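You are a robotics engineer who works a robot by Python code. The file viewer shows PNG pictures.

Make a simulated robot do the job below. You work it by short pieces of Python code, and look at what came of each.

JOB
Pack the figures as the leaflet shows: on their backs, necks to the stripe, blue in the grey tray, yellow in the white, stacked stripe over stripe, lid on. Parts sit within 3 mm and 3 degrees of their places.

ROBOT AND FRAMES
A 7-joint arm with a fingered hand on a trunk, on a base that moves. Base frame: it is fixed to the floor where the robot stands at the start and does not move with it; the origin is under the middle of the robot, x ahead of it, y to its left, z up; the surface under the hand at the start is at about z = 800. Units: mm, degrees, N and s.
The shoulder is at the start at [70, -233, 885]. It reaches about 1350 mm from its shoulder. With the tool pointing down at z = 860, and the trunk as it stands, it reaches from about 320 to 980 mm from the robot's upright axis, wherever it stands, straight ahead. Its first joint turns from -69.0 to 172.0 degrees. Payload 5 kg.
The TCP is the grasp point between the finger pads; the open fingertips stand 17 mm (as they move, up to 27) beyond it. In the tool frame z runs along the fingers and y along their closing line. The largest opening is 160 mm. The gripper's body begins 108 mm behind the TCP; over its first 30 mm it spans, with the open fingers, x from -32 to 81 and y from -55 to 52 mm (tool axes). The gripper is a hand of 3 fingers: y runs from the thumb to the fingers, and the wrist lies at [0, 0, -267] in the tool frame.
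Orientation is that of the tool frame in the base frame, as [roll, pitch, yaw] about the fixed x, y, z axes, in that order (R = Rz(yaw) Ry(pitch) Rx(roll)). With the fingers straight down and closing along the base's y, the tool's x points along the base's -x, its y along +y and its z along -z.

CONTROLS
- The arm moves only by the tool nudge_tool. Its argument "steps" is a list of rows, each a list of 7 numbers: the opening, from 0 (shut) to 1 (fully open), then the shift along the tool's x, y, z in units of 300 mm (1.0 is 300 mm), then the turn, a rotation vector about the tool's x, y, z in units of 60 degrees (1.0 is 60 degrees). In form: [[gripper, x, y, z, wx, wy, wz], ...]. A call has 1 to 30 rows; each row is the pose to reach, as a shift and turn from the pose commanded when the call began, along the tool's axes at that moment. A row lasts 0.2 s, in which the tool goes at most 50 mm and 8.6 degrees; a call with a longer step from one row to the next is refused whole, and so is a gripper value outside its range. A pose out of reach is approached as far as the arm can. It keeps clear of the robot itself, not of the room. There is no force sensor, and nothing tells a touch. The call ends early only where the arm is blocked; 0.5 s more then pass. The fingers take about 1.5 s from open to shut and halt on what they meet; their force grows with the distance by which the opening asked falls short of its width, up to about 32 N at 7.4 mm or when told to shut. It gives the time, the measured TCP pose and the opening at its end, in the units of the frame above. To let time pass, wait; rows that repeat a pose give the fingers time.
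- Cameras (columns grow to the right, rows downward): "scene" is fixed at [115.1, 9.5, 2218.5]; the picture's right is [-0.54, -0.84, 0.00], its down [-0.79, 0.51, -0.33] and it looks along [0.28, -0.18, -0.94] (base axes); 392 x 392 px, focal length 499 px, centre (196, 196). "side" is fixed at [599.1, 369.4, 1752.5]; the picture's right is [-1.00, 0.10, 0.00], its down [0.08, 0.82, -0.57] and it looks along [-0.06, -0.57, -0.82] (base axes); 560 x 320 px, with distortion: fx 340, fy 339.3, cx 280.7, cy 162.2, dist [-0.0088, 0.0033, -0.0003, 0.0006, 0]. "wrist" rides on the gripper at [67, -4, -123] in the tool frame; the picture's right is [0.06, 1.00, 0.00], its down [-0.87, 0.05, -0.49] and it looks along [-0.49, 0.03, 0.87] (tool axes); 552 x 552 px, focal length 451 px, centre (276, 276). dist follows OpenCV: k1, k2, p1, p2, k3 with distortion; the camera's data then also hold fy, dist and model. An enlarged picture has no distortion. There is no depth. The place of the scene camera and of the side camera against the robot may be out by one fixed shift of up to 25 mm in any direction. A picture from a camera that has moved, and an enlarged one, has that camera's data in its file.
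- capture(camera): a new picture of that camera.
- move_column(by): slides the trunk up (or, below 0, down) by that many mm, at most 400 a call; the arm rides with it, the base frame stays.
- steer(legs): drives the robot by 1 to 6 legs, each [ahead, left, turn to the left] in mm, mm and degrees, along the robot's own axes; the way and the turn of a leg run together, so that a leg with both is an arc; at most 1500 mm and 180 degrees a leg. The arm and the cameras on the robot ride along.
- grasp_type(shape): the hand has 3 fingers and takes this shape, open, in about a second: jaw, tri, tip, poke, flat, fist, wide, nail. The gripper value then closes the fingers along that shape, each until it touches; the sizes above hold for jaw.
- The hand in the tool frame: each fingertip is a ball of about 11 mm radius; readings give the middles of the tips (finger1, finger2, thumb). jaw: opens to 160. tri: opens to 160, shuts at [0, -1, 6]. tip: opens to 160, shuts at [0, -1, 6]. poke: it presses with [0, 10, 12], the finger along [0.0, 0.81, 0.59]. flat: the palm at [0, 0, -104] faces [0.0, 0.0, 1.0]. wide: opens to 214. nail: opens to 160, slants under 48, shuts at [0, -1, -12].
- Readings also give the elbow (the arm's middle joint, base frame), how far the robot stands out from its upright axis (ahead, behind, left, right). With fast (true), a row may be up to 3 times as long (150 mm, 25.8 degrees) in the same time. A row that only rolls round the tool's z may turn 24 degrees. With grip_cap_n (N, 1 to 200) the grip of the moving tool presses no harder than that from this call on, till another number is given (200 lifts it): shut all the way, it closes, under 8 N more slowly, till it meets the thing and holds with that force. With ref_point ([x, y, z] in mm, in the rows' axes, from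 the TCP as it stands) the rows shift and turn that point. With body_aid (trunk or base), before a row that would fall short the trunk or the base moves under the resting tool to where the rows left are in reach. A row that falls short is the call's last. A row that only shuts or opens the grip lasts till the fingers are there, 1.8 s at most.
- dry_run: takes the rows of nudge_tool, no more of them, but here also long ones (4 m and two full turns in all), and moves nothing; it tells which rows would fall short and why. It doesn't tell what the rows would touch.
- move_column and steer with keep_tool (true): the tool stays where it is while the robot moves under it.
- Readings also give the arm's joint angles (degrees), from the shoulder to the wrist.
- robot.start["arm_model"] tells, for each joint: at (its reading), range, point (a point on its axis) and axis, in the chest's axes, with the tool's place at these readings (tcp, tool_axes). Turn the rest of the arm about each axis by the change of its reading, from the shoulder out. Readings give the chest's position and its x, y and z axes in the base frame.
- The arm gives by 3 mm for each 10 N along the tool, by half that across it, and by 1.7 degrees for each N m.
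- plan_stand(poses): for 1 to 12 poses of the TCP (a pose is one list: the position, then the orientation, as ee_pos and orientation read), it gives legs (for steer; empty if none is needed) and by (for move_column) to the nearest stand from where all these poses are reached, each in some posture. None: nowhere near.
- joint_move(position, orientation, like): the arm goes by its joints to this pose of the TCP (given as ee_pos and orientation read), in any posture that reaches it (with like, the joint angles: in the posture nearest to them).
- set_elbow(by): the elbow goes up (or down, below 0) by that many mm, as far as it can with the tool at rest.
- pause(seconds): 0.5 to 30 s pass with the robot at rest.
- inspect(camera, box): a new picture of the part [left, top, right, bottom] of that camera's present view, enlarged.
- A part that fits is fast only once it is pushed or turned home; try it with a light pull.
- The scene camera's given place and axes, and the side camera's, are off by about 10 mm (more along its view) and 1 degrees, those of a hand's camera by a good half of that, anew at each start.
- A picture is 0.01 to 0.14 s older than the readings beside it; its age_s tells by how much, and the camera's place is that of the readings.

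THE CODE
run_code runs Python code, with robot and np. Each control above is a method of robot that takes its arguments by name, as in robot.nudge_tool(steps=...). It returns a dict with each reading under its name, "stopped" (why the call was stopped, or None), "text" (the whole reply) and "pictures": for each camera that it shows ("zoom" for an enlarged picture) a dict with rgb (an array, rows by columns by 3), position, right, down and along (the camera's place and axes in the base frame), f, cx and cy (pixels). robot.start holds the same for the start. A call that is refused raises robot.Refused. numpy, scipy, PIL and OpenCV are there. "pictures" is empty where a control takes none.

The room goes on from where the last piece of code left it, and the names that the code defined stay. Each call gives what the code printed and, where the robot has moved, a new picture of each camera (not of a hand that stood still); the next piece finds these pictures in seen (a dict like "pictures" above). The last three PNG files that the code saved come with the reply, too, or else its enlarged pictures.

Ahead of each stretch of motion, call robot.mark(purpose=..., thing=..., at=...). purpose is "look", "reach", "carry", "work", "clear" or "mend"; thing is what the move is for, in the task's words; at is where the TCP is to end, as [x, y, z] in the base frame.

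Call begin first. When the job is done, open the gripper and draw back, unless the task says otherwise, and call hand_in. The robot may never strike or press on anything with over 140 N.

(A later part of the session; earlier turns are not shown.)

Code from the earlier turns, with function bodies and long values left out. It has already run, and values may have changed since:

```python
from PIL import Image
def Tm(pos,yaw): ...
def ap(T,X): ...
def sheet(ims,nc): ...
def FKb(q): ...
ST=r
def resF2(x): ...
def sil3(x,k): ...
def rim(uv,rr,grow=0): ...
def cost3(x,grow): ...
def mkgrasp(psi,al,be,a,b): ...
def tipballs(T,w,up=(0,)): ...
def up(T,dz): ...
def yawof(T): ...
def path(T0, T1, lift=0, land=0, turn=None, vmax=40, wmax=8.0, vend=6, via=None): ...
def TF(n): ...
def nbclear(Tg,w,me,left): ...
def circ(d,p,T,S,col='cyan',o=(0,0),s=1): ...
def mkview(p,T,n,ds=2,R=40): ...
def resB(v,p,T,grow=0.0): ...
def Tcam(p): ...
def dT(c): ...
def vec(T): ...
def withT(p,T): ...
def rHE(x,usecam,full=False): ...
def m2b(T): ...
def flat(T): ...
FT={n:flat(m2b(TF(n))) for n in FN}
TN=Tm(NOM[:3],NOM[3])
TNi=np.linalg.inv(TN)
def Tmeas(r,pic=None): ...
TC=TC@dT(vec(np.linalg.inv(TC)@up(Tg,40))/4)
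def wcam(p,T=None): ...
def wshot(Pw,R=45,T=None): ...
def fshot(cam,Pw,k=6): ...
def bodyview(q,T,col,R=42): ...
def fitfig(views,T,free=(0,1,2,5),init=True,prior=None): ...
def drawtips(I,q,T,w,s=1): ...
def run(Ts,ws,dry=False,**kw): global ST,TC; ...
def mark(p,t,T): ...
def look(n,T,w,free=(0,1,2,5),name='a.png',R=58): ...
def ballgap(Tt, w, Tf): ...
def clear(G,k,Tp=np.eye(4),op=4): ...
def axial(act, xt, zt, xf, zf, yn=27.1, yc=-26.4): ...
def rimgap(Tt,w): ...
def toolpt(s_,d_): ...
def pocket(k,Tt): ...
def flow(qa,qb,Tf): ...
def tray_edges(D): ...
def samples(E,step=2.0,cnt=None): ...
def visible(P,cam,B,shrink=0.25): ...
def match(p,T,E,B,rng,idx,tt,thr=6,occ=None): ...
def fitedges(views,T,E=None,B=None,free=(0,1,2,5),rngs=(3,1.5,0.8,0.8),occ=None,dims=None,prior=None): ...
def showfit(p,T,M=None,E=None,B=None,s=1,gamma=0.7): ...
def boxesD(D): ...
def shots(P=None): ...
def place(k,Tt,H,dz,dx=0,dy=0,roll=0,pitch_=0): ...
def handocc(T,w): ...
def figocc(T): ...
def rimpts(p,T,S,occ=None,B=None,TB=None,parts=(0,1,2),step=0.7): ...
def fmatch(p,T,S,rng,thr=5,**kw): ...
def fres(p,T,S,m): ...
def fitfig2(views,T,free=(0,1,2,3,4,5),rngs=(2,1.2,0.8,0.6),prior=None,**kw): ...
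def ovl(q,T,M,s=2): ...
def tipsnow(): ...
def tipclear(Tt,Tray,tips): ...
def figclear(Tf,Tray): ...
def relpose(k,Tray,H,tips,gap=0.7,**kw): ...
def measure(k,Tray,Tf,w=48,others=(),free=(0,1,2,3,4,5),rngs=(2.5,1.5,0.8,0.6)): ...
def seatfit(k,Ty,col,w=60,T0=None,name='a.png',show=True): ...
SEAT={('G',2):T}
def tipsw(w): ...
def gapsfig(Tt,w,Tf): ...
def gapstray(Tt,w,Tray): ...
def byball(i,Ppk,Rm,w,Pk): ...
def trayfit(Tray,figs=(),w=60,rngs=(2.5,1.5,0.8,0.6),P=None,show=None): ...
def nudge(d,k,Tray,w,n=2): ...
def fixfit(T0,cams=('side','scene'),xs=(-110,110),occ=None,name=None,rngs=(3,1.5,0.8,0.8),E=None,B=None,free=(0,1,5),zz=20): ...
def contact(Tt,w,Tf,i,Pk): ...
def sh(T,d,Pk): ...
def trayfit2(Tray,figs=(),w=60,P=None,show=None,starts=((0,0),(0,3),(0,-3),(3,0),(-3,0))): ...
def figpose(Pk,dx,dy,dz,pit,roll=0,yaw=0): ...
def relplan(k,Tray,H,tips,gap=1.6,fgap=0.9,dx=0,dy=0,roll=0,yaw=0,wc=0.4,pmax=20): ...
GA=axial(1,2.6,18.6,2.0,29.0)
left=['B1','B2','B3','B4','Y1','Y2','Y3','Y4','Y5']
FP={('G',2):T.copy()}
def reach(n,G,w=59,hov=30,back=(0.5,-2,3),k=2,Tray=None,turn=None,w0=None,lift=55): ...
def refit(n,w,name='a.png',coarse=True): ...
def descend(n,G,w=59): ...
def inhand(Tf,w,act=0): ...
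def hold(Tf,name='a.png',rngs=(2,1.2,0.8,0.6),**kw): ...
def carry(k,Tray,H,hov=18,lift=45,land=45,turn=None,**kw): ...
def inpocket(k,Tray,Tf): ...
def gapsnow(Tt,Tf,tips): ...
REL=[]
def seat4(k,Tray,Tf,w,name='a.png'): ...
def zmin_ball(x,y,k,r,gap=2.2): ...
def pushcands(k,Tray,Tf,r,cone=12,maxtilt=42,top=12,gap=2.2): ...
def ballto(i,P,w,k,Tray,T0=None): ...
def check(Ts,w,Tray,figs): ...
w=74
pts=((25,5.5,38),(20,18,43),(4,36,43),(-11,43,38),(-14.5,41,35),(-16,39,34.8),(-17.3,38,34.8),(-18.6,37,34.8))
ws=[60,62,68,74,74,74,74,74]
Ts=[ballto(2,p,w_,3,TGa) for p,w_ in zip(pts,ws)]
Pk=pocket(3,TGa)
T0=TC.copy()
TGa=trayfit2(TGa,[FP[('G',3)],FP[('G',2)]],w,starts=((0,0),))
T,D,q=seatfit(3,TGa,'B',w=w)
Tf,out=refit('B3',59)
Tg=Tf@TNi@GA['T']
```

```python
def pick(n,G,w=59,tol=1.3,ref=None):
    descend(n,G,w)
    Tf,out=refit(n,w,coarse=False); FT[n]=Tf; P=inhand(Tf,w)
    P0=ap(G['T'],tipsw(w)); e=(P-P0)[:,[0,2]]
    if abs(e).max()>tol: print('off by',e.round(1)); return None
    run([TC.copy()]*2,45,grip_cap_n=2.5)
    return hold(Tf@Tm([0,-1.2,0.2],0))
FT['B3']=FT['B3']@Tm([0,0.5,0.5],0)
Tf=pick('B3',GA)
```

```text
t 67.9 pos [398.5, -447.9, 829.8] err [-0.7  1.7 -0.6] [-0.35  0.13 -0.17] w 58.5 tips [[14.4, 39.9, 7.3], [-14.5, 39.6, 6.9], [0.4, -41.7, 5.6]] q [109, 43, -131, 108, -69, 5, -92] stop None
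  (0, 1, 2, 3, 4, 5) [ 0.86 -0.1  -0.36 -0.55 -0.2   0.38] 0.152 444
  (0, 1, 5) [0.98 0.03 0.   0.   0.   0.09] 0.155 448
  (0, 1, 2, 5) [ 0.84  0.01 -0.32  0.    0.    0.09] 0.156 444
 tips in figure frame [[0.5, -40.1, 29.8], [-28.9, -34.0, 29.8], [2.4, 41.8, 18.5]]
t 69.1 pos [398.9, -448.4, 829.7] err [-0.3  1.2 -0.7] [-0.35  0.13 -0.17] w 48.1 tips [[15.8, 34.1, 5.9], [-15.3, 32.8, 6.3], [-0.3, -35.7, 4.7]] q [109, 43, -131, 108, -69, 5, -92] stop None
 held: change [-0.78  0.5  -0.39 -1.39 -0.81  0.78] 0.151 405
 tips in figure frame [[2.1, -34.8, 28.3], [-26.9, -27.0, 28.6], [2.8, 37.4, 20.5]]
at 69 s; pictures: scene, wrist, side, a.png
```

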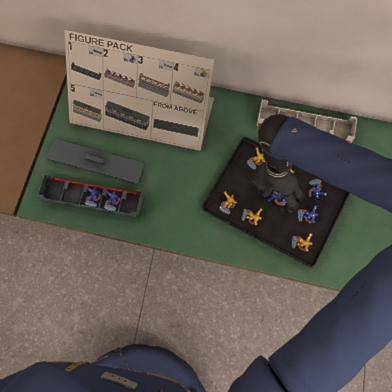

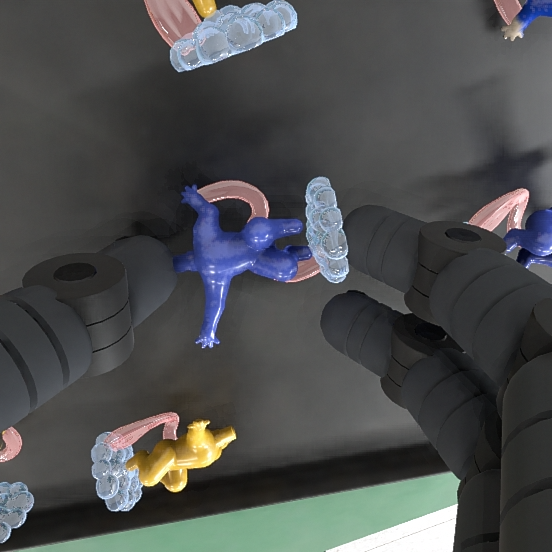

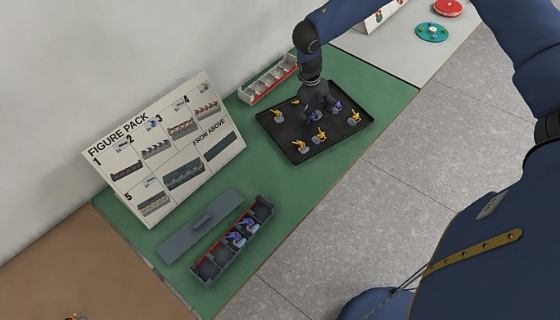

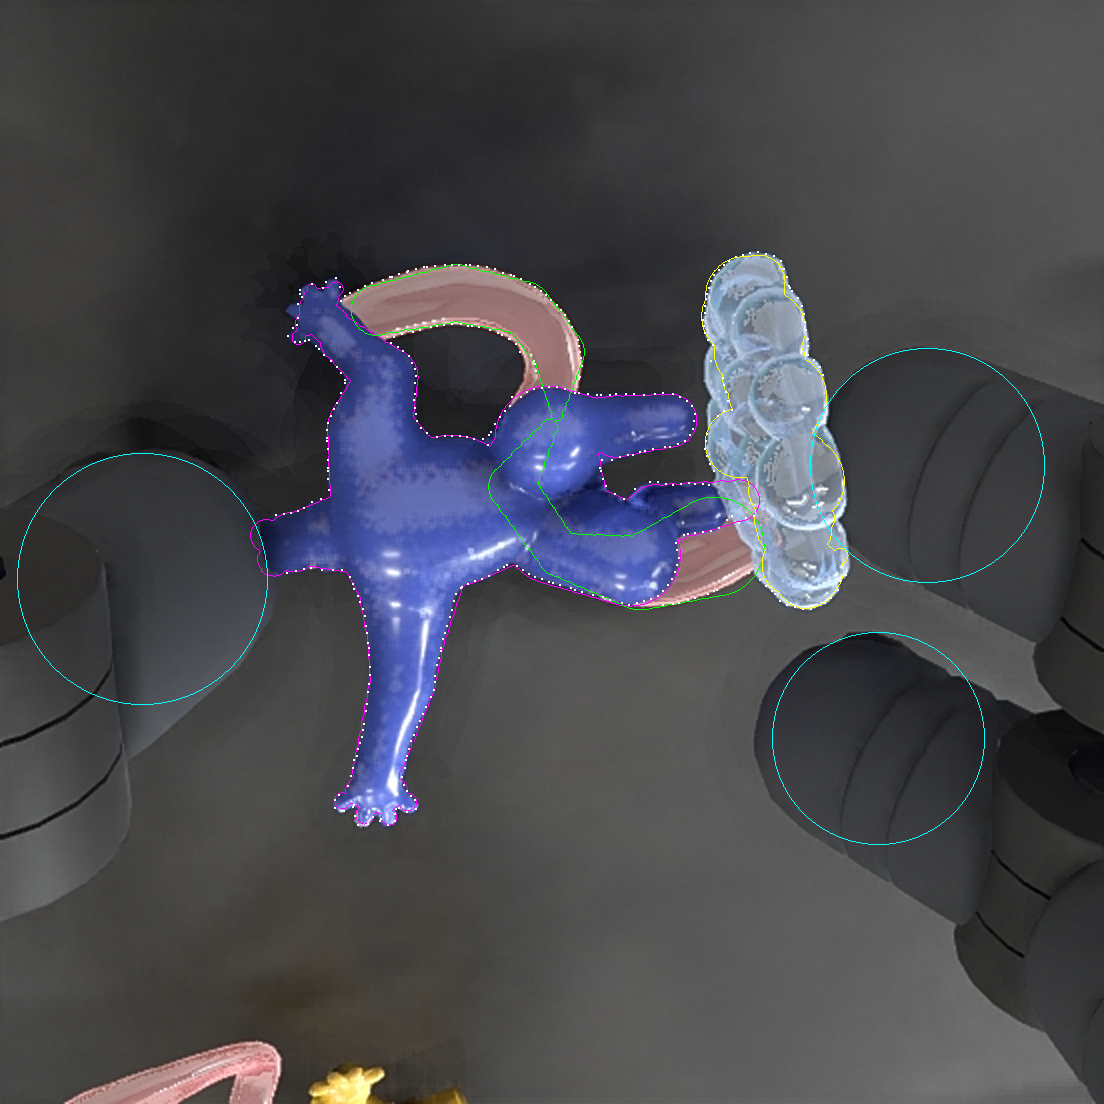

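```python
H=np.linalg.inv(TC)@Tf
b=relplan(1,TGa,H,tipsnow()); print(np.round(b[:4],1))
mark('carry','blue figure',b[4])
T0=TC.copy(); run([up(T0,d) for d in (2,6,12)],45)
Tf=hold(TC@H); H=np.linalg.inv(TC)@Tf
```

```text
[8.8 8.  5.7 7.8]
t 70.1 pos [398.5, -448.7, 842.7] err [-0.7  0.9  0.3] [-0.25  0.01 -0.08] w 47.9 tips [[15.8, 34.1, 5.9], [-15.3, 31.6, 5.3], [-0.3, -34.7, 5.4]] q [110, 43, -131, 108, -69, 5, -92] stop None
 held: change [-0.07 -0.51  0.3   0.66  0.25  0.02] 0.152 412
 tips in figure frame [[2.2, -34.2, 28.4], [-26.5, -25.2, 28.4], [2.7, 37.0, 19.8]]
at 70 s; pictures: scene, wrist, side, a.png
```

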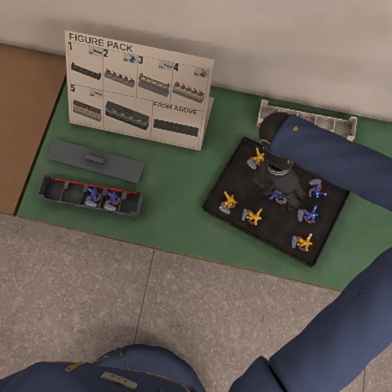

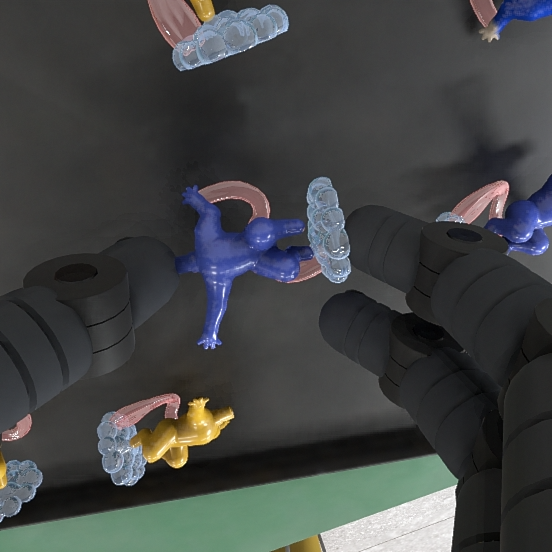

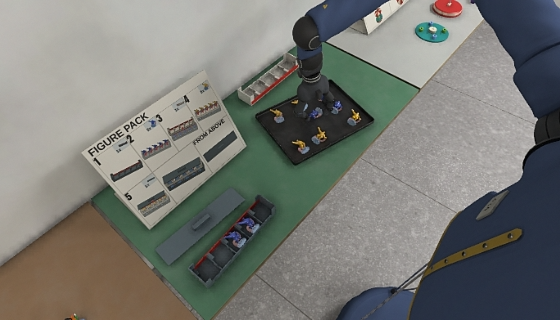

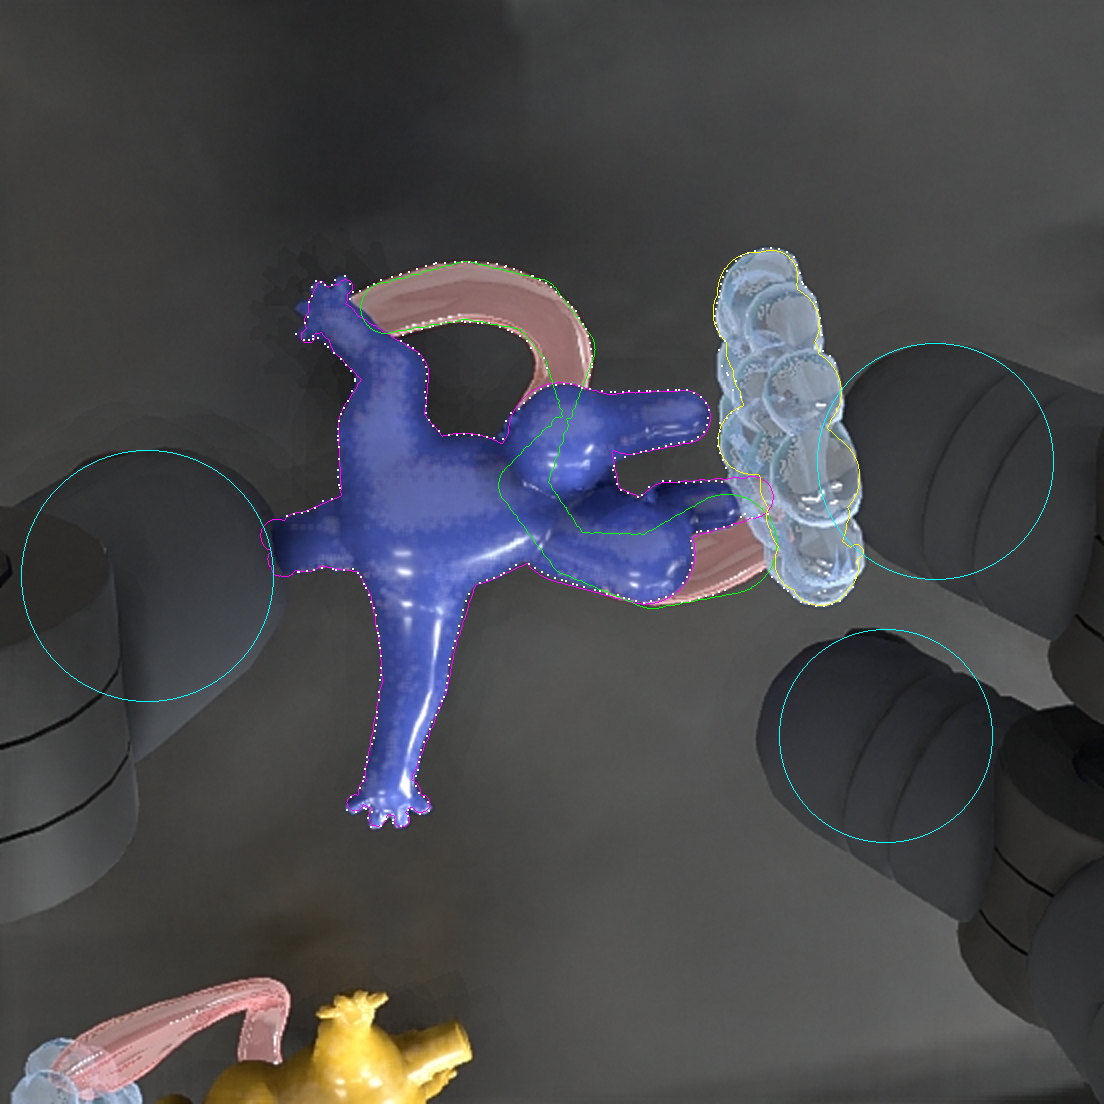

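```python
def figs(tr): return [v for k_,v in FP.items() if k_[0]==tr]
def lower(k,tr,Tray,H,aim,gap=1.5,**kw):
    Tray=trayfit2(Tray,[TC@H]+figs(tr),ST['width'],show='b.png')
    Tf=hold(TC@H); H=np.linalg.inv(TC)@Tf; print(' hover',inpocket(k,Tray,Tf))
    b=relplan(k,Tray,H,tipsnow(),gap=gap,dx=aim[0],dy=aim[1],yaw=aim[2],**kw)
    g=np.min([gapsnow(b[4],f,tipsnow()) for f in figs(tr)]+[np.ones(3)*99],0)
    print(' plan',np.round(b[:4],1),tipclear(b[4],Tray,tipsnow()),round(figclear(b[5],Tray),1),g); assert g.min()>2
    run(path(TC,b[4],land=12,vmax=9,vend=4),45)
    Tray=trayfit2(Tray,[TC@H]+figs(tr),ST['width'],starts=((0,0),))
    Tf=hold(TC@H); H=np.linalg.inv(TC)@Tf
    print(' at',inpocket(k,Tray,Tf),tipclear(TC,Tray,tipsnow()),figclear(Tf,Tray)); return Tray,Tf,H
aim=(-0.9,-1.8,1.5)
b=carry(1,TGa,H,lift=50,dx=aim[0],dy=aim[1],yaw=aim[2])
TGa,Tf,H=lower(1,'G',TGa,H,aim)
```

```text
t 75.0 pos [745.8, 45.8, 863.7] err [-1.3  3.1 -1.2] [-0.04  0.1  -0.46] w 47.9 tips [[15.8, 34.1, 5.9], [-15.3, 31.6, 5.3], [0.4, -35.2, 4.2]] q [100, -2, -109, 98, -67, 5, 24] stop None
 tray [ 1.4  -0.57 -1.03 -0.3   0.11 -0.39] 0.06 [718, 569, 580, 747, 667]
 held: change [ 0.01  0.   -0.35  0.31 -0.1  -0.38] 0.191 410
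 tips in figure frame [[2.4, -34.1, 28.9], [-26.4, -25.3, 28.9], [2.5, 37.5, 19.9]]
 hover [-2.3  -1.66 23.94  9.59 -0.07  1.51]
 plan [7.5 9.  4.7 7. ] [1.66 1.83 1.78] 1.2 [35.45 61.42 25.66]
t 76.0 pos [744.0, 44.4, 843.6] err [-2.1  2.8 -2.1] [ 0.09  0.47 -0.08] w 47.9 tips [[15.8, 34.1, 5.9], [-15.3, 31.6, 5.3], [0.4, -35.2, 4.2]] q [98, -2, -110, 97, -67, 4, 23] stop None
 tray [-1.51  0.42  0.09  0.13  0.28  0.48] 0.06 [779]
 held: change [ 0.15  0.07  0.39 -0.74 -0.17  0.44] 0.16 402
 tips in figure frame [[2.0, -34.3, 28.1], [-26.7, -25.3, 28.2], [2.7, 37.4, 20.0]]
 at [ 0.68 -1.94  5.34  8.11 -0.31  1.48] [1.37 1.41 1.35] 1.2586755655271258
at 76 s; pictures: scene, wrist, side, b.png, a.png
```

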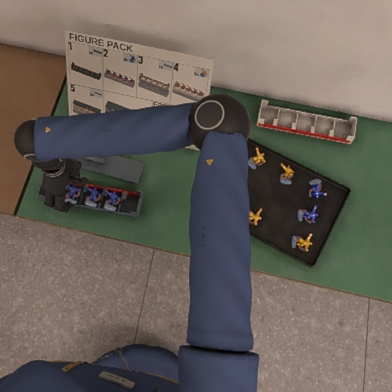

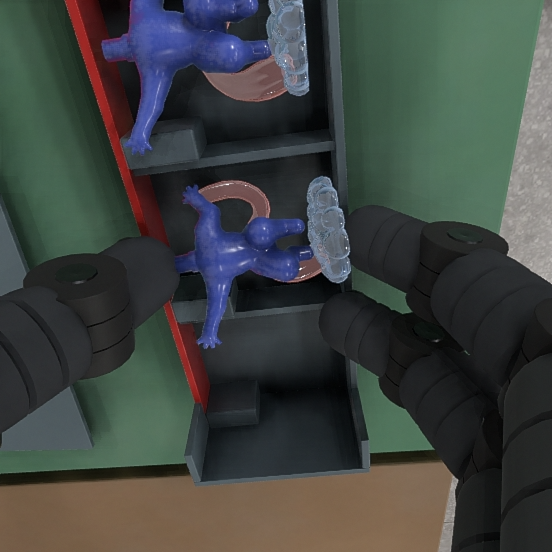

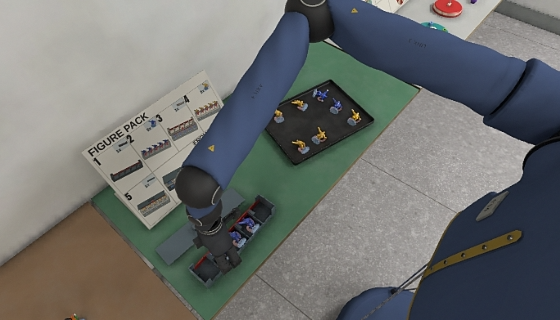

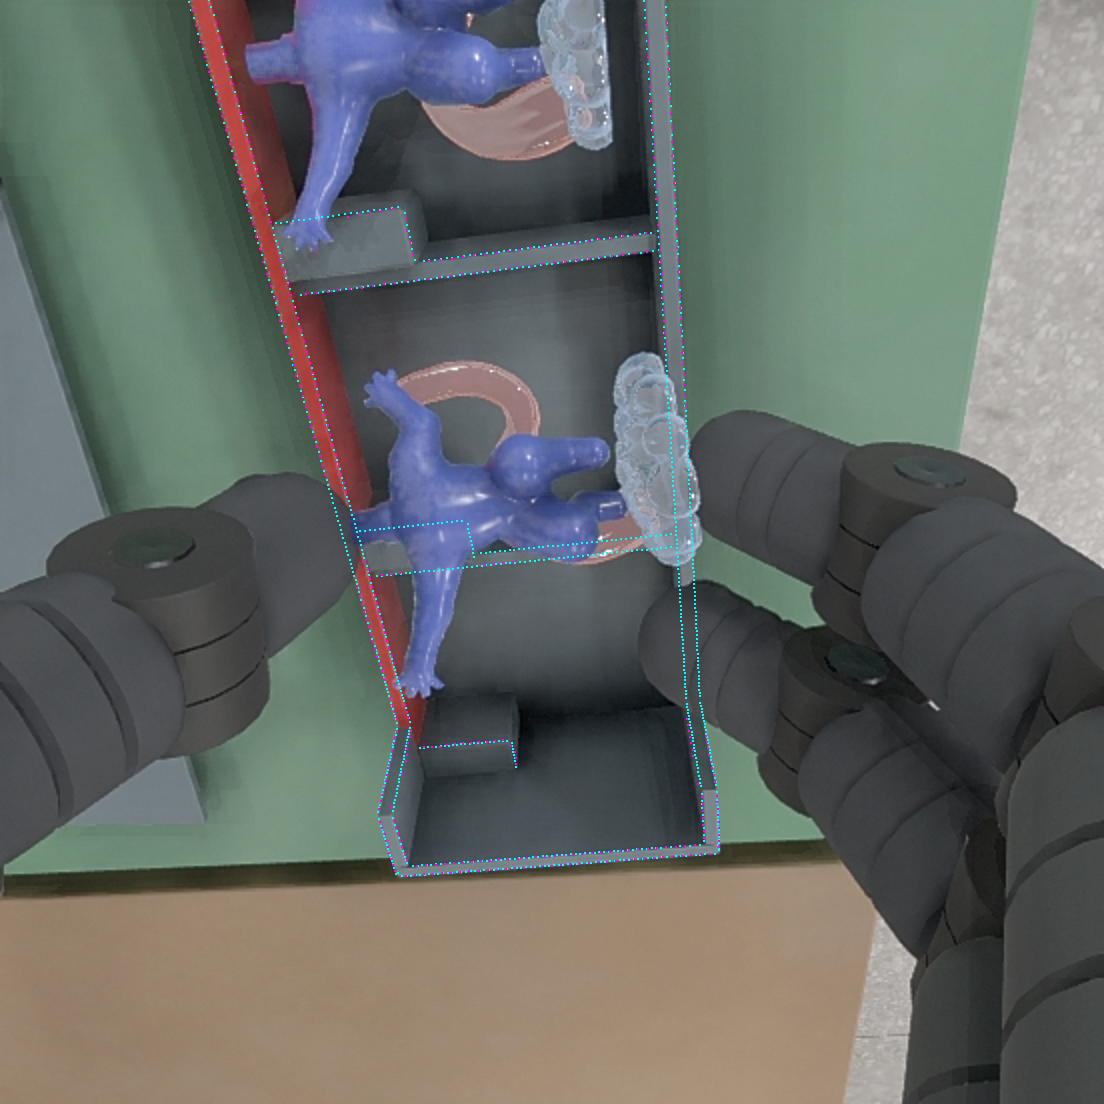

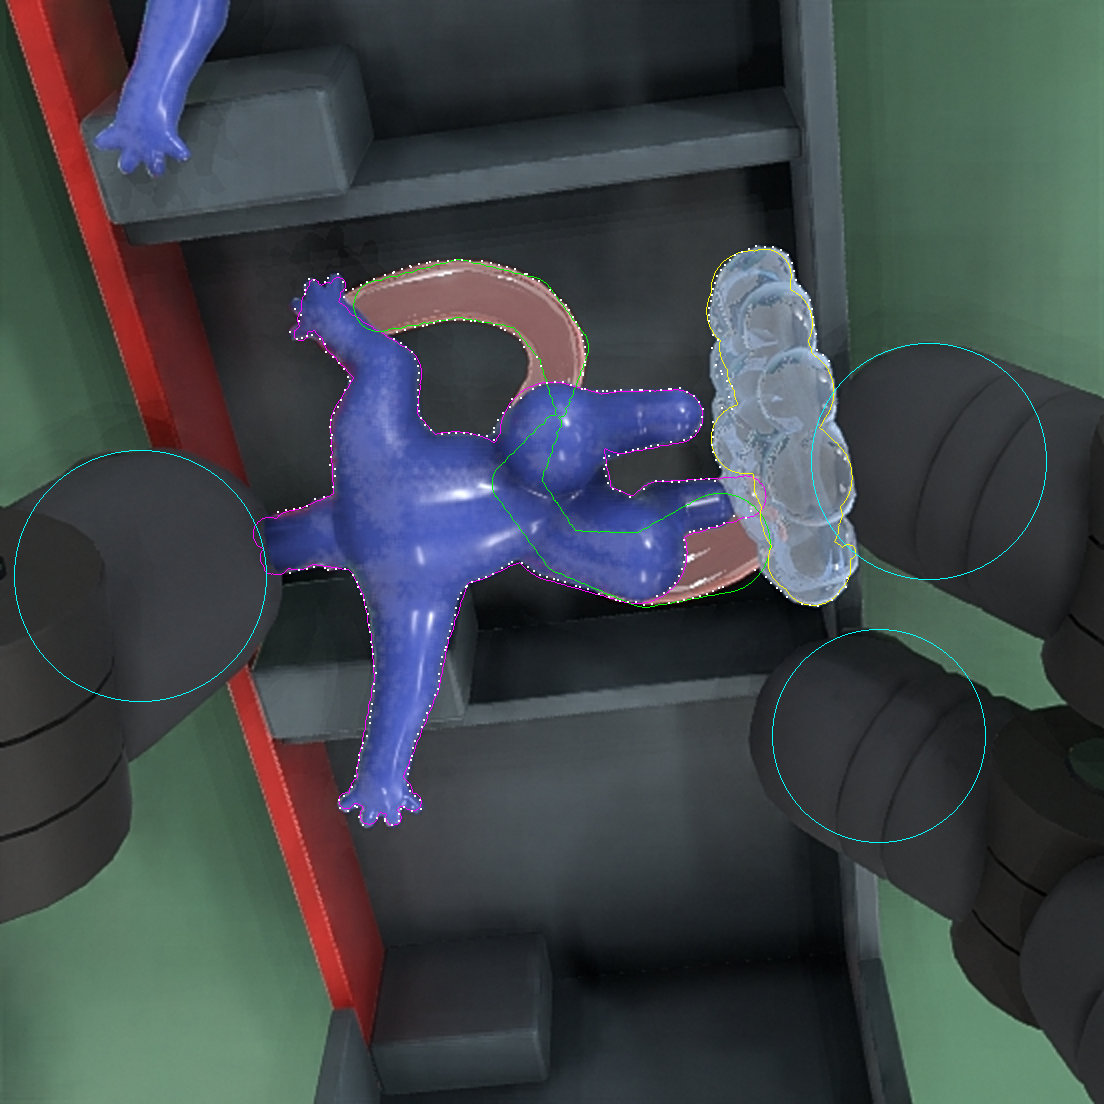

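```python
def release(k,tr,Tray,H,col,tag,d=None,w=60):
    if d is not None:
        run([sh(TC,d,Tray)],45)
        Tray=trayfit2(Tray,[TC@H]+figs(tr),ST['width'],starts=((0,0),))
    rel=inpocket(k,Tray,TC@H); print(' release at',rel,tipclear(TC,Tray,tipsnow()))
    mark('clear',('blue' if col=='B' else 'yellow')+' figure',TC)
    run([TC.copy()]*2,w)
    Tray=trayfit2(Tray,[TC@H]+figs(tr),w,starts=((0,0),))
    T,D,q=seatfit(k,Tray,col,w=w); T,D=seat4(k,Tray,T,w); FP[(tr,k)]=T; SEAT[(tr,k)]=D
    REL.append((tag,rel,inpocket(k,Tray,T),D)); print(' base landed',REL[-1][2],'centre',D); return Tray,T
TGa,T=release(1,'G',TGa,H,'B','A',d=(-1.4,0,0.1))
```

```text
t 76.4 pos [745.4, 45.1, 843.8] err [-1.7  2.5 -2. ] [ 0.09  0.47 -0.08] w 47.9 tips [[15.8, 34.1, 5.9], [-15.3, 31.6, 5.3], [0.4, -35.2, 4.2]] q [98, -3, -110, 97, -67, 4, 23] stop None
 tray [ 0.27 -0.58  0.25 -0.05 -0.03 -0.01] 0.06 [770]
 release at [-0.97 -1.39  5.2   8.15 -0.28  1.49] [1.01 1.27 1.25]
t 77.8 pos [745.4, 45.0, 844.0] err [-1.7  2.4 -1.8] [0.2  0.47 0.02] w 59.7 tips [[15.6, 40.1, 6.9], [-15.2, 40.6, 6.8], [0.0, -41.5, 5.0]] q [98, -2, -110, 97, -67, 4, 23] stop None
 tray [ 0.12  0.03 -0.21  0.02  0.04  0.03] 0.06 [855]
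 pocket 1 (0, 1, 2, 3, 4, 5) [-2.34 -2.83  0.12 -0.66 -0.35  0.09] 0.154 433
 pocket 1 (0, 1, 2, 5) [-2.48 -2.81 -0.12 -0.   -0.   -0.26] 0.153 437
 pocket 1 (0, 1, 5) [-2.11 -2.9   0.65 -0.   -0.   -0.2 ] 0.157 435
 base landed [-2.52 -2.82 -0.03 -0.   -0.   -0.24] centre [-2.44 -2.83 -0.03 -0.   -0.   -0.24]
at 78 s; pictures: scene, wrist, side, a.png
```

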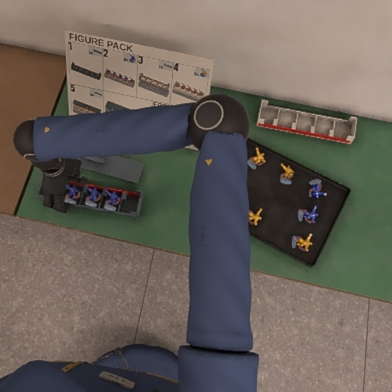

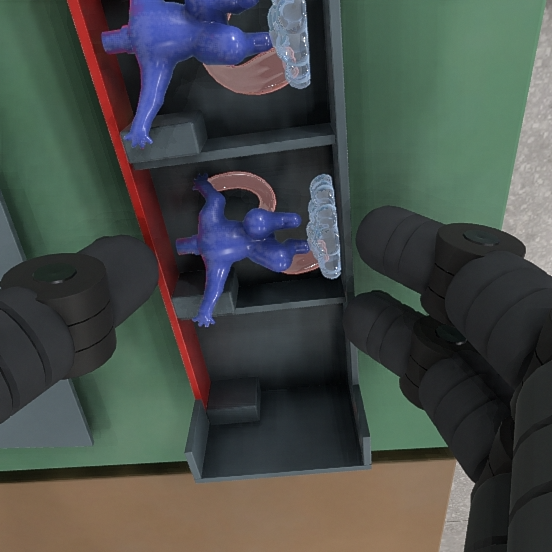

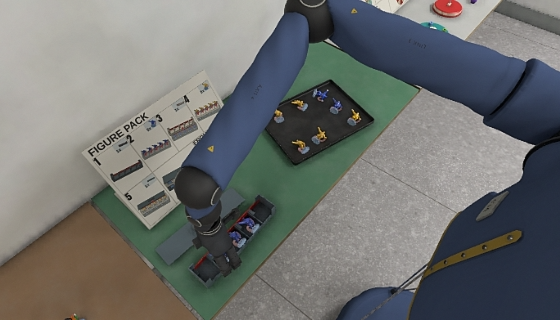

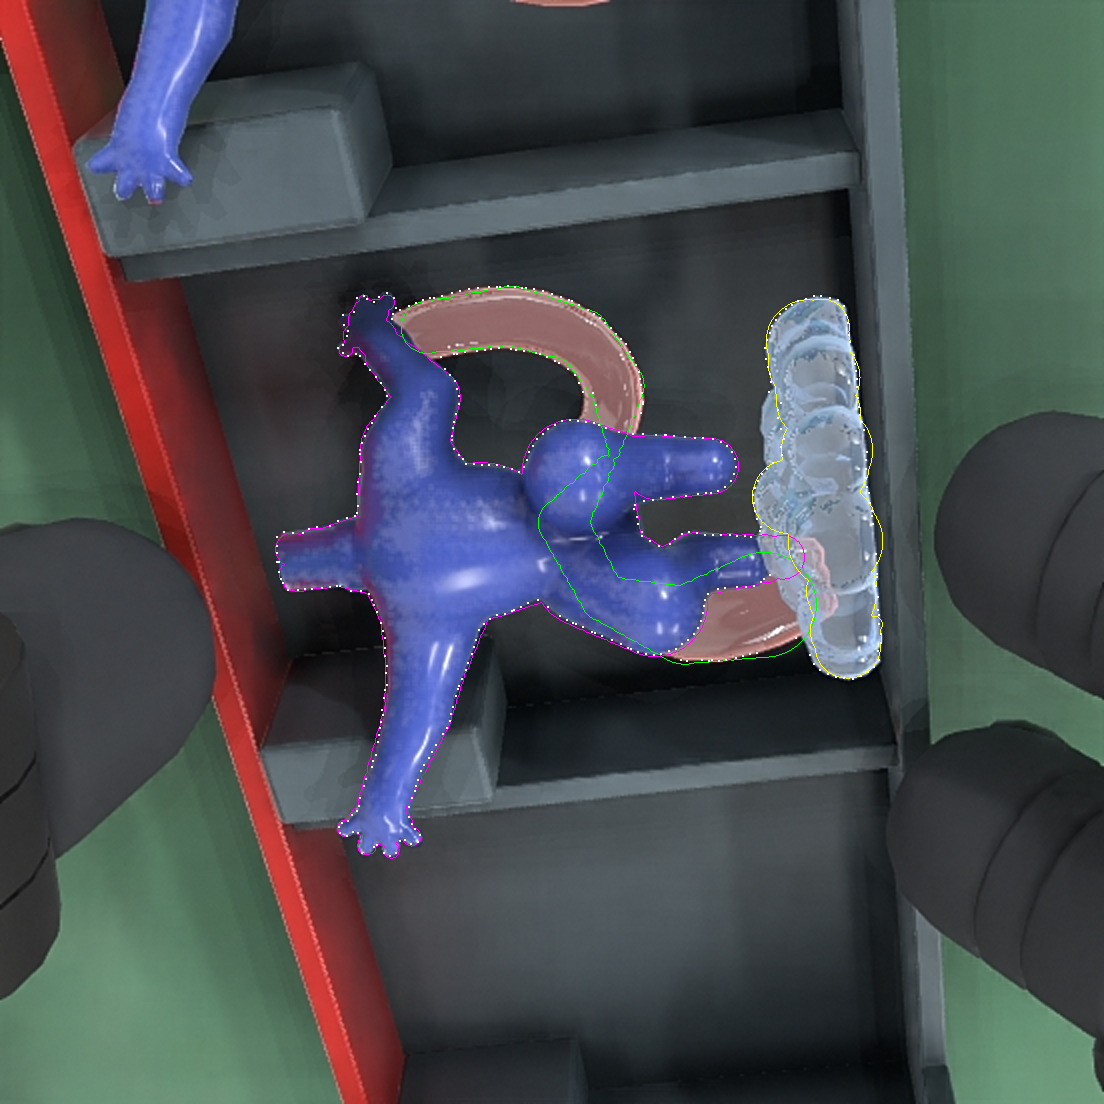

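```python
c11=pushcands(1,TGa,T,11,top=12)
print(ap(np.linalg.inv(pocket(1,TGa))@TC,tipsw(60)))
```

```text
error now [-2.44 -2.83 -0.24]
0.83 ball [-15.  -36.   35.5] u [2.07 3.09] left [-0.43  0.28 -0.08] n [ 0.47  0.72 -0.52] da 0 p [ -9.9 -28.1  29.9]
0.87 ball [-18.  -35.   34.3] u [2.2  3.01] left [-0.32  0.22 -0.01] n [ 0.67  0.62 -0.41] da 12 p [-10.7 -28.1  29.8]
0.92 ball [-16.  -36.   34.1] u [1.99 3.11] left [-0.42  0.27 -0.3 ] n [ 0.55  0.73 -0.42] da 4 p [-10.  -28.   29.6]
0.95 ball [-16. -37.  34.] u [2.25 2.86] left [-0.46  0.16  0.48] n [ 0.52  0.76 -0.38] da 0 p [-10.3 -28.6  29.8]
0.97 ball [-14.  -38.   33.7] u [2.09 3.05] left [-0.5   0.29  0.14] n [ 0.38  0.85 -0.37] da -8 p [ -9.8 -28.7  29.6]
1.0 ball [-16.  -36.   35.5] u [1.98 3.11] left [-0.42  0.26 -0.35] n [ 0.52  0.69 -0.5 ] da 4 p [-10.3 -28.4  30.1]
1.09 ball [-17.  -34.   35.7] u [2.28 2.91] left [-0.36  0.18  0.31] n [ 0.62  0.58 -0.53] da 12 p [-10.2 -27.7  29.9]
1.1 ball [-13.  -38.   33.7] u [2.08 3.04] left [-0.52  0.28  0.2 ] n [ 0.32  0.87 -0.38] da -12 p [ -9.5 -28.4  29.5]
1.22 ball [-13.  -38.   35.1] u [2.11 2.99] left [-0.55  0.26  0.33] n [ 0.3   0.83 -0.46] da -12 p [ -9.6 -28.8  30. ]
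1.23 ball [-17.  -35.   35.7] u [2.33 2.76] left [-0.41  0.09  0.58] n [ 0.6   0.62 -0.51] da 8 p [-10.5 -28.1  30.1]
1.27 ball [-17.  -35.   34.3] u [2.33 2.72] left [-0.44  0.05  0.67] n [ 0.62  0.65 -0.43] da 8 p [-10.1 -27.8  29.6]
1.3 ball [-15. -37.  34.] u [2.26 2.7 ] left [-0.55  0.05  0.75] n [ 0.47  0.79 -0.4 ] da -4 p [ -9.9 -28.3  29.6]
[[  0.02 -44.27  31.69]
 [-29.4  -38.55  32.89]
 [  1.12  39.45  33.96]]
at 78 s; pictures: none, as the robot has not moved
```

```python
w=60
pts=((-6,-44,34.5),(-15,-42,34.8),(-17.6,-39.5,34.5),(-16,-37,34.4),(-14.9,-35.4,34.4),(-13.9,-33.9,34.4))
Ts=[ballto(0,p,w,1,TGa) for p in pts]
check(Ts,w,TGa,figs('G'))
mark('work','blue figure (centre it in its pocket)',Ts[-1])
run(Ts,w)
def remeasure(k,tr,Tray,col,w):
    Tray=trayfit2(Tray,figs(tr),w,starts=((0,0),))
    T,D,q=seatfit(k,Tray,col,w=w); T,D=seat4(k,Tray,T,w); FP[(tr,k)]=T; SEAT[(tr,k)]=D; print(' centre',D,'gaps',gapsfig(TC,w,T),gapstray(TC,w,Tray)); return Tray,T
TGa,T=remeasure(1,'G',TGa,'B',w)
```

```text
[[-64.0, -44.0, 34.0], [-93.0, -38.0, 36.0], [-63.0, 40.0, 37.0]] tray [6.2 4.8 5.2] figs [ 4.4 14.7 10.4]
[[-73.0, -42.0, 35.0], [-102.0, -36.0, 36.0], [-72.0, 42.0, 37.0]] tray [5.4 4.7 6.3] figs [ 4.3 21.9  9.9]
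[[-76.0, -39.0, 34.0], [-105.0, -34.0, 36.0], [-75.0, 44.0, 37.0]] tray [4.  4.2 7.2] figs [ 3.3 23.6 11.4]
[[-74.0, -37.0, 34.0], [-103.0, -31.0, 36.0], [-73.0, 47.0, 37.0]] tray [3.2 4.1 8.6] figs [ 0.5 21.6 14.1]
[[-73.0, -35.0, 34.0], [-102.0, -30.0, 36.0], [-72.0, 48.0, 37.0]] tray [3.  4.1 9.6] figs [-1.2 20.4 15.9]
[[-72.0, -34.0, 34.0], [-101.0, -28.0, 36.0], [-71.0, 50.0, 37.0]] tray [ 2.9  4.4 10.6] figs [-2.8 19.4 17.6]
t 79.4 pos [762.6, 46.2, 845.8] err [-1.6  0.8 -2.8] [0.1  0.47 0.02] w 59.7 tips [[15.6, 40.1, 6.9], [-15.2, 40.6, 6.8], [0.0, -41.5, 5.0]] q [98, -4, -110, 94, -67, 5, 22] stop None
 tray [ 0.44 -0.16  0.24 -0.07 -0.04  0.03] 0.06 [814]
 pocket 1 (0, 1, 2, 3, 4, 5) [-0.15  0.42 -0.15 -0.28 -0.26 -0.8 ] 0.157 436
 pocket 1 (0, 1, 2, 5) [-0.16  0.42 -0.19  0.   -0.   -0.88] 0.163 444
 pocket 1 (0, 1, 5) [ 0.13  0.34  0.65  0.   -0.   -0.86] 0.182 448
 centre [-0.17  0.45 -0.22 -0.    0.   -0.89] gaps [ 0.79 22.02 13.66] [ 2.67  4.18 10.63]
at 79 s; pictures: scene, wrist, side, a.png
```

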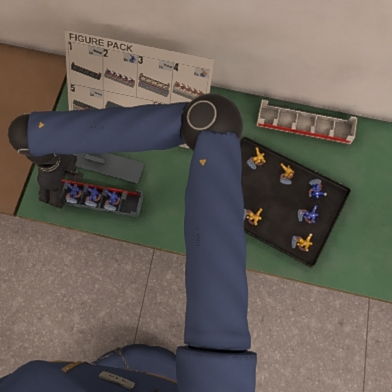

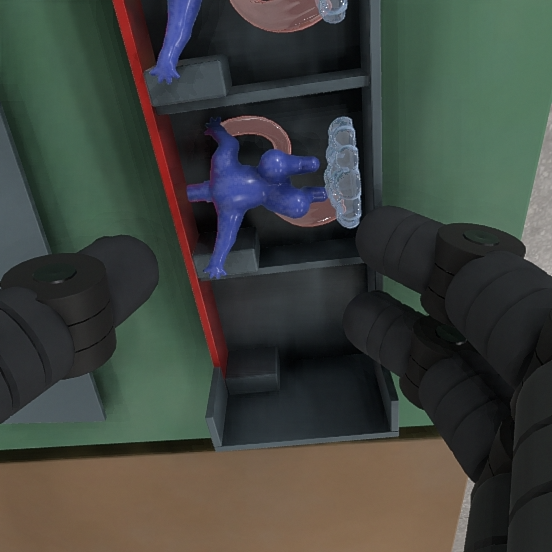

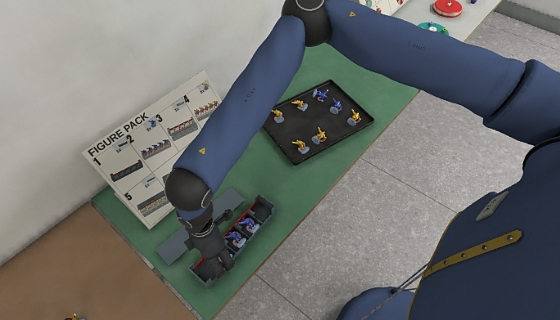

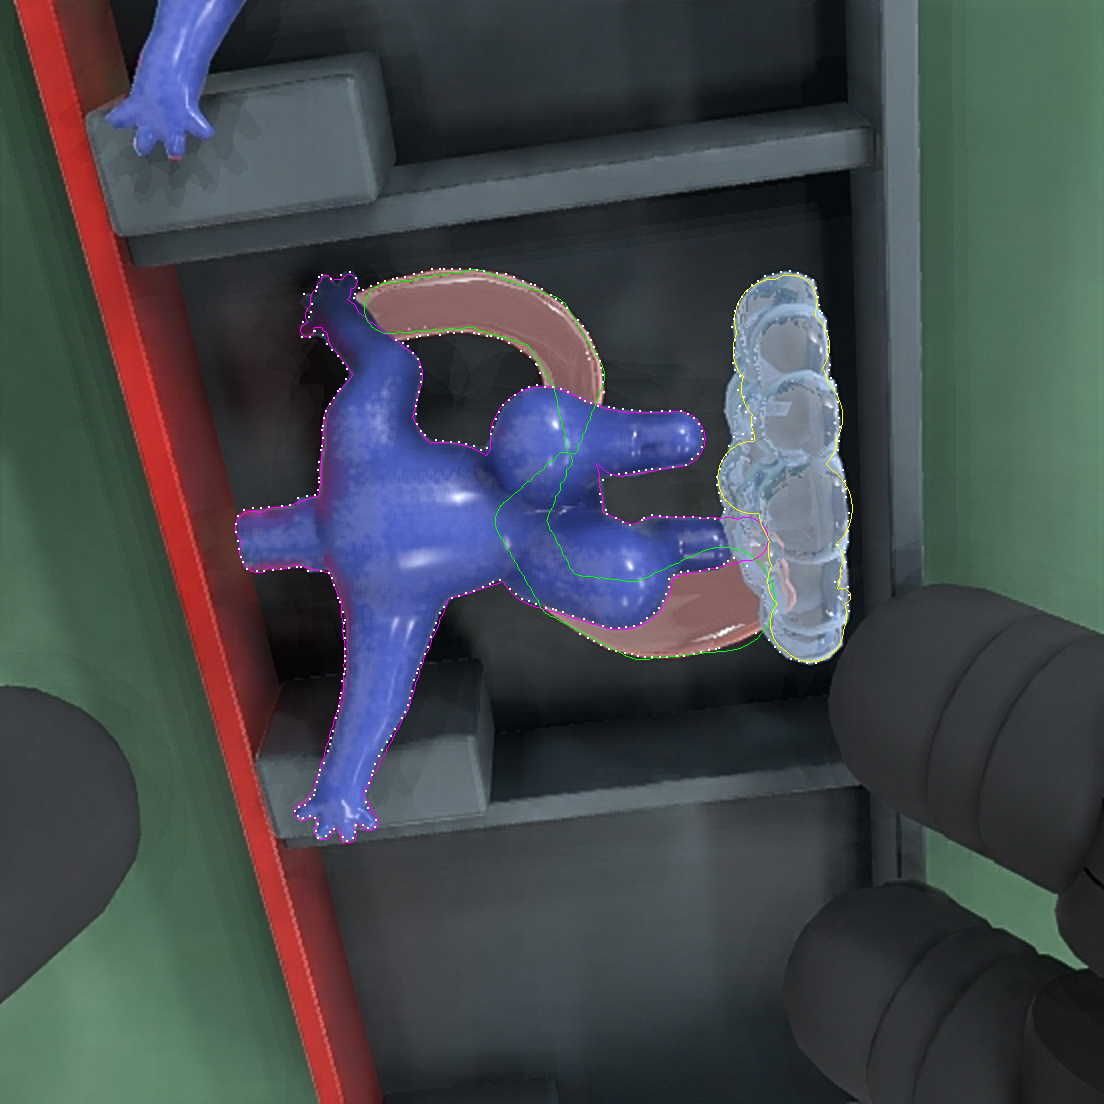

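```python
left.remove('B3')
GA=axial(1,2.4,18.2,1.6,29.0); GB=axial(-1,2.8,18.2,3.0,29.0)
Hn=np.linalg.inv(GA['T'])@TN@Tm([0,-1.2,0],0); tp=np.array([[15,36,6],[-15,33.2,6],[0,-35.3,5]])
for a in ((-1,0,3),(-1,0,2.5),(-0.5,0,3)):
    b=relplan(4,TGa,Hn,tp,gap=1.5,dx=a[0],dy=a[1],yaw=a[2]); print(a,None if b is None else (np.round(b[:4],1),tipclear(b[4],TGa,tp),tipclear(up(b[4],10),TGa,tp),figclear(b[5],TGa)))
Hn=np.linalg.inv(GB['T'])@TN@Tm([0,-1.2,0],0); tp=np.array([[15,33.2,6],[-15,36,6],[0,-35.3,5]])
for a in ((0,0,1.5),(0,0,0)):
    b=relplan(0,TGa,Hn,tp,gap=1.5,dx=a[0],dy=a[1],yaw=a[2]); print(a,None if b is None else (np.round(b[:4],1),tipclear(b[4],TGa,tp),tipclear(up(b[4],10),TGa,tp),figclear(b[5],TGa),gapsnow(b[4],FP[('G',1)],tp)))
```

```text
(-1, 0, 3) None
(-1, 0, 2.5) None
(-0.5, 0, 3) None
(0, 0, 1.5) (array([12.8,  6. ,  8.7, 10.3]), array([5.62, 4.2 , 1.58]), array([15.59,  4.14,  1.62]), np.float64(2.825384089361318), array([ 7.17, 34.52, 24.57]))
(0, 0, 0) (array([ 8.7, 10. ,  5.5,  8. ]), array([1.8 , 1.67, 2.36]), array([11.8 ,  4.19,  2.89]), np.float64(1.8704390555455879), array([ 6.08, 33.87, 22.7 ]))
at 79 s; pictures: none, as the robot has not moved
```

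```python
for xt,xf in ((2.4,1.6),(2.0,-1),(1.6,-2)):
  G=axial(1,xt,18.2,xf,28.6)
  Hn=np.linalg.inv(G['T'])@TN@Tm([0,-1.2,0],0); tp=np.array([[15,36,6],[-15,33.2,6],[0,-35.3,5]])
  for a in ((-1,0,3),(-1.5,0,3),(-2,0,2),(-1,0,4)):
    Tf_=figpose(pocket(4,TGa),a[0],a[1],5.7,10,0,a[2]); Tt=Tf_@np.linalg.inv(Hn)
    print(xt,xf,a,ap(np.linalg.inv(pocket(4,TGa))@Tt,tp).round(1).tolist(),tipclear(Tt,TGa,tp).round(1),tipclear(up(Tt,8),TGa,tp).round(1),round(figclear(Tf_,TGa),1))
```

```text
2.4 1.6 (-1, 0, 3) [[1.8, -38.5, 32.1], [-27.4, -31.2, 33.2], [-2.1, 34.2, 35.0]] [-0.2  1.7  1.3] [-0.1  9.7  1.6] 1.8
2.4 1.6 (-1.5, 0, 3) [[1.3, -38.5, 32.1], [-27.9, -31.2, 33.2], [-2.6, 34.2, 35.0]] [0.2 1.7 1.8] [0.3 9.7 2.1] 2.0
2.4 1.6 (-2, 0, 2) [[0.6, -38.5, 32.1], [-28.5, -30.7, 33.2], [-2.1, 34.2, 35.0]] [1.  1.7 1.3] [1.  9.7 1.6] 2.1
2.4 1.6 (-1, 0, 4) [[2.1, -38.5, 32.1], [-27.2, -31.7, 33.2], [-3.1, 34.2, 35.0]] [-0.5  1.7  2.3] [-0.4  9.7  2.7] 1.9
2.0 -1 (-1, 0, 3) [[-0.7, -38.6, 32.1], [-29.7, -30.5, 33.4], [-2.6, 34.2, 35.1]] [1.5 1.8 1.7] [2.3 9.8 2.1] 1.8
2.0 -1 (-1.5, 0, 3) [[-1.2, -38.6, 32.1], [-30.2, -30.5, 33.4], [-3.1, 34.2, 35.1]] [1.5 1.8 2.2] [2.7 9.8 2.6] 2.0
2.0 -1 (-2, 0, 2) [[-2.0, -38.6, 32.1], [-30.8, -30.0, 33.4], [-2.6, 34.2, 35.1]] [1.5 1.8 1.7] [3.4 9.8 2. ] 2.1
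2.0 -1 (-1, 0, 4) [[-0.5, -38.6, 32.1], [-29.6, -31.0, 33.4], [-3.6, 34.1, 35.1]] [1.5 1.8 2.6] [2.  9.8 3.1] 1.9
1.6 -2 (-1, 0, 3) [[-1.7, -38.7, 32.1], [-30.6, -30.3, 33.4], [-3.0, 34.1, 35.1]] [1.5 1.8 2.1] [3.2 9.8 2.5] 1.8
1.6 -2 (-1.5, 0, 3) [[-2.2, -38.7, 32.1], [-31.1, -30.3, 33.4], [-3.5, 34.1, 35.1]] [1.5 1.8 2.6] [3.7 9.8 3. ] 2.0
1.6 -2 (-2, 0, 2) [[-3.0, -38.6, 32.1], [-31.7, -29.8, 33.4], [-3.0, 34.2, 35.1]] [1.5 1.8 2. ] [4.4 9.8 2.4] 2.1
1.6 -2 (-1, 0, 4) [[-1.4, -38.7, 32.1], [-30.5, -30.8, 33.4], [-4.0, 34.1, 35.1]] [1.5 1.9 2.6] [3.  9.8 3.5] 1.9
at 79 s; pictures: none, as the robot has not moved
```

```python
GA4=axial(1,2.2,18.2,-0.8,28.4)
reach('B4',GA4,back=(-1.2,-2,3),k=1,lift=60)
Tf,out=refit('B4',59); FT['B4']=Tf
Tg=Tf@TNi@GA4['T']; print(min([(gapsfig(Tg,59,FT[m]).min().round(1),m) for m in left if m!='B4']))
```

```text
t 85.2 pos [314.8, -503.8, 859.5] err [ 1.2  1.7 -1.5] [ 0.19  0.13 -0.23] w 59.7 tips [[15.6, 40.1, 6.9], [-15.2, 40.6, 6.8], [0.0, -41.5, 5.0]] q [103, 66, -116, 109, -70, 6, 46] stop None
 coarse [-1.64 -0.27 -0.11] 0.15
  (0, 1, 2, 3, 4, 5) [-2.29 -0.67 -1.24 -1.24  0.1   0.08] 0.132 444
  (0, 1, 5) [-1.78 -0.33  0.    0.    0.   -0.38] 0.157 446
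  (0, 1, 2, 5) [-2.3  -0.38 -1.36  0.    0.   -0.43] 0.145 441
(np.float64(39.5), 'B1')
at 85 s; pictures: scene, wrist, side, a.png
```

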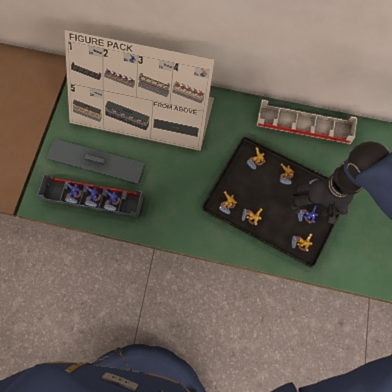

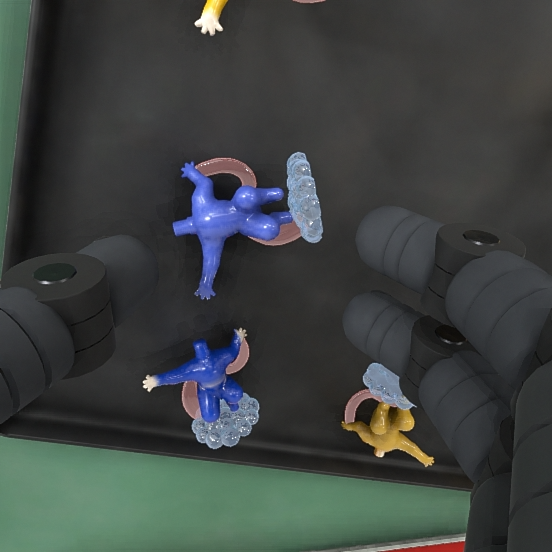

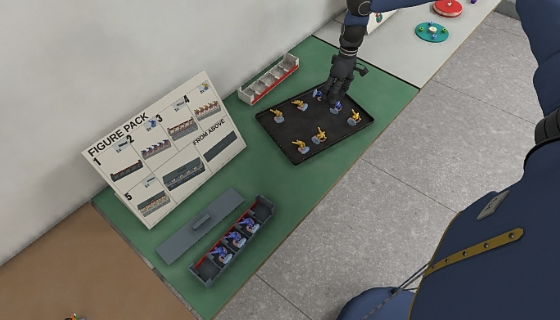

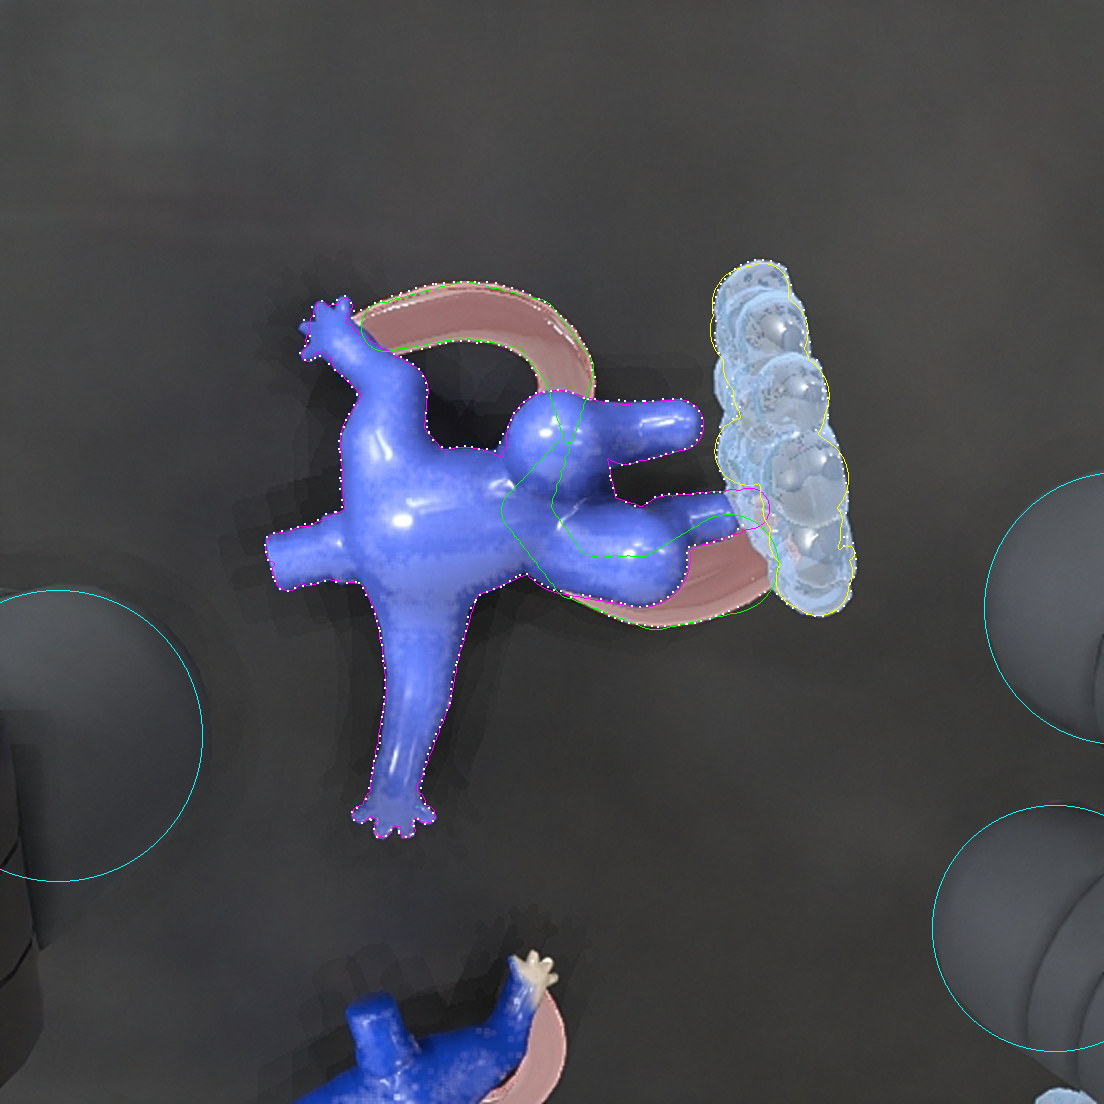

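```python
ims=[]
for cam,box in (('scene',[98,55,143,100]),('scene',[168,62,213,107]),('scene',[102,95,152,145]),('scene',[150,100,205,155])):
    p=robot.inspect(camera=cam,box=box)['pictures']['zoom']; ims.append(Image.fromarray(p['rgb']).resize((560,560),Image.BICUBIC))
sheet(ims,2).save('a.png')
ims=[]
for cam,box in (('side',[128,115,198,165]),('side',[175,85,245,135])):
    p=robot.inspect(camera=cam,box=box)['pictures']['zoom']; I=Image.fromarray(p['rgb']); ims.append(I.resize((I.width*2,I.height*2),Image.BICUBIC))
sheet(ims,1).save('b.png')
```

```text
at 85 s; pictures: a.png, b.png
```

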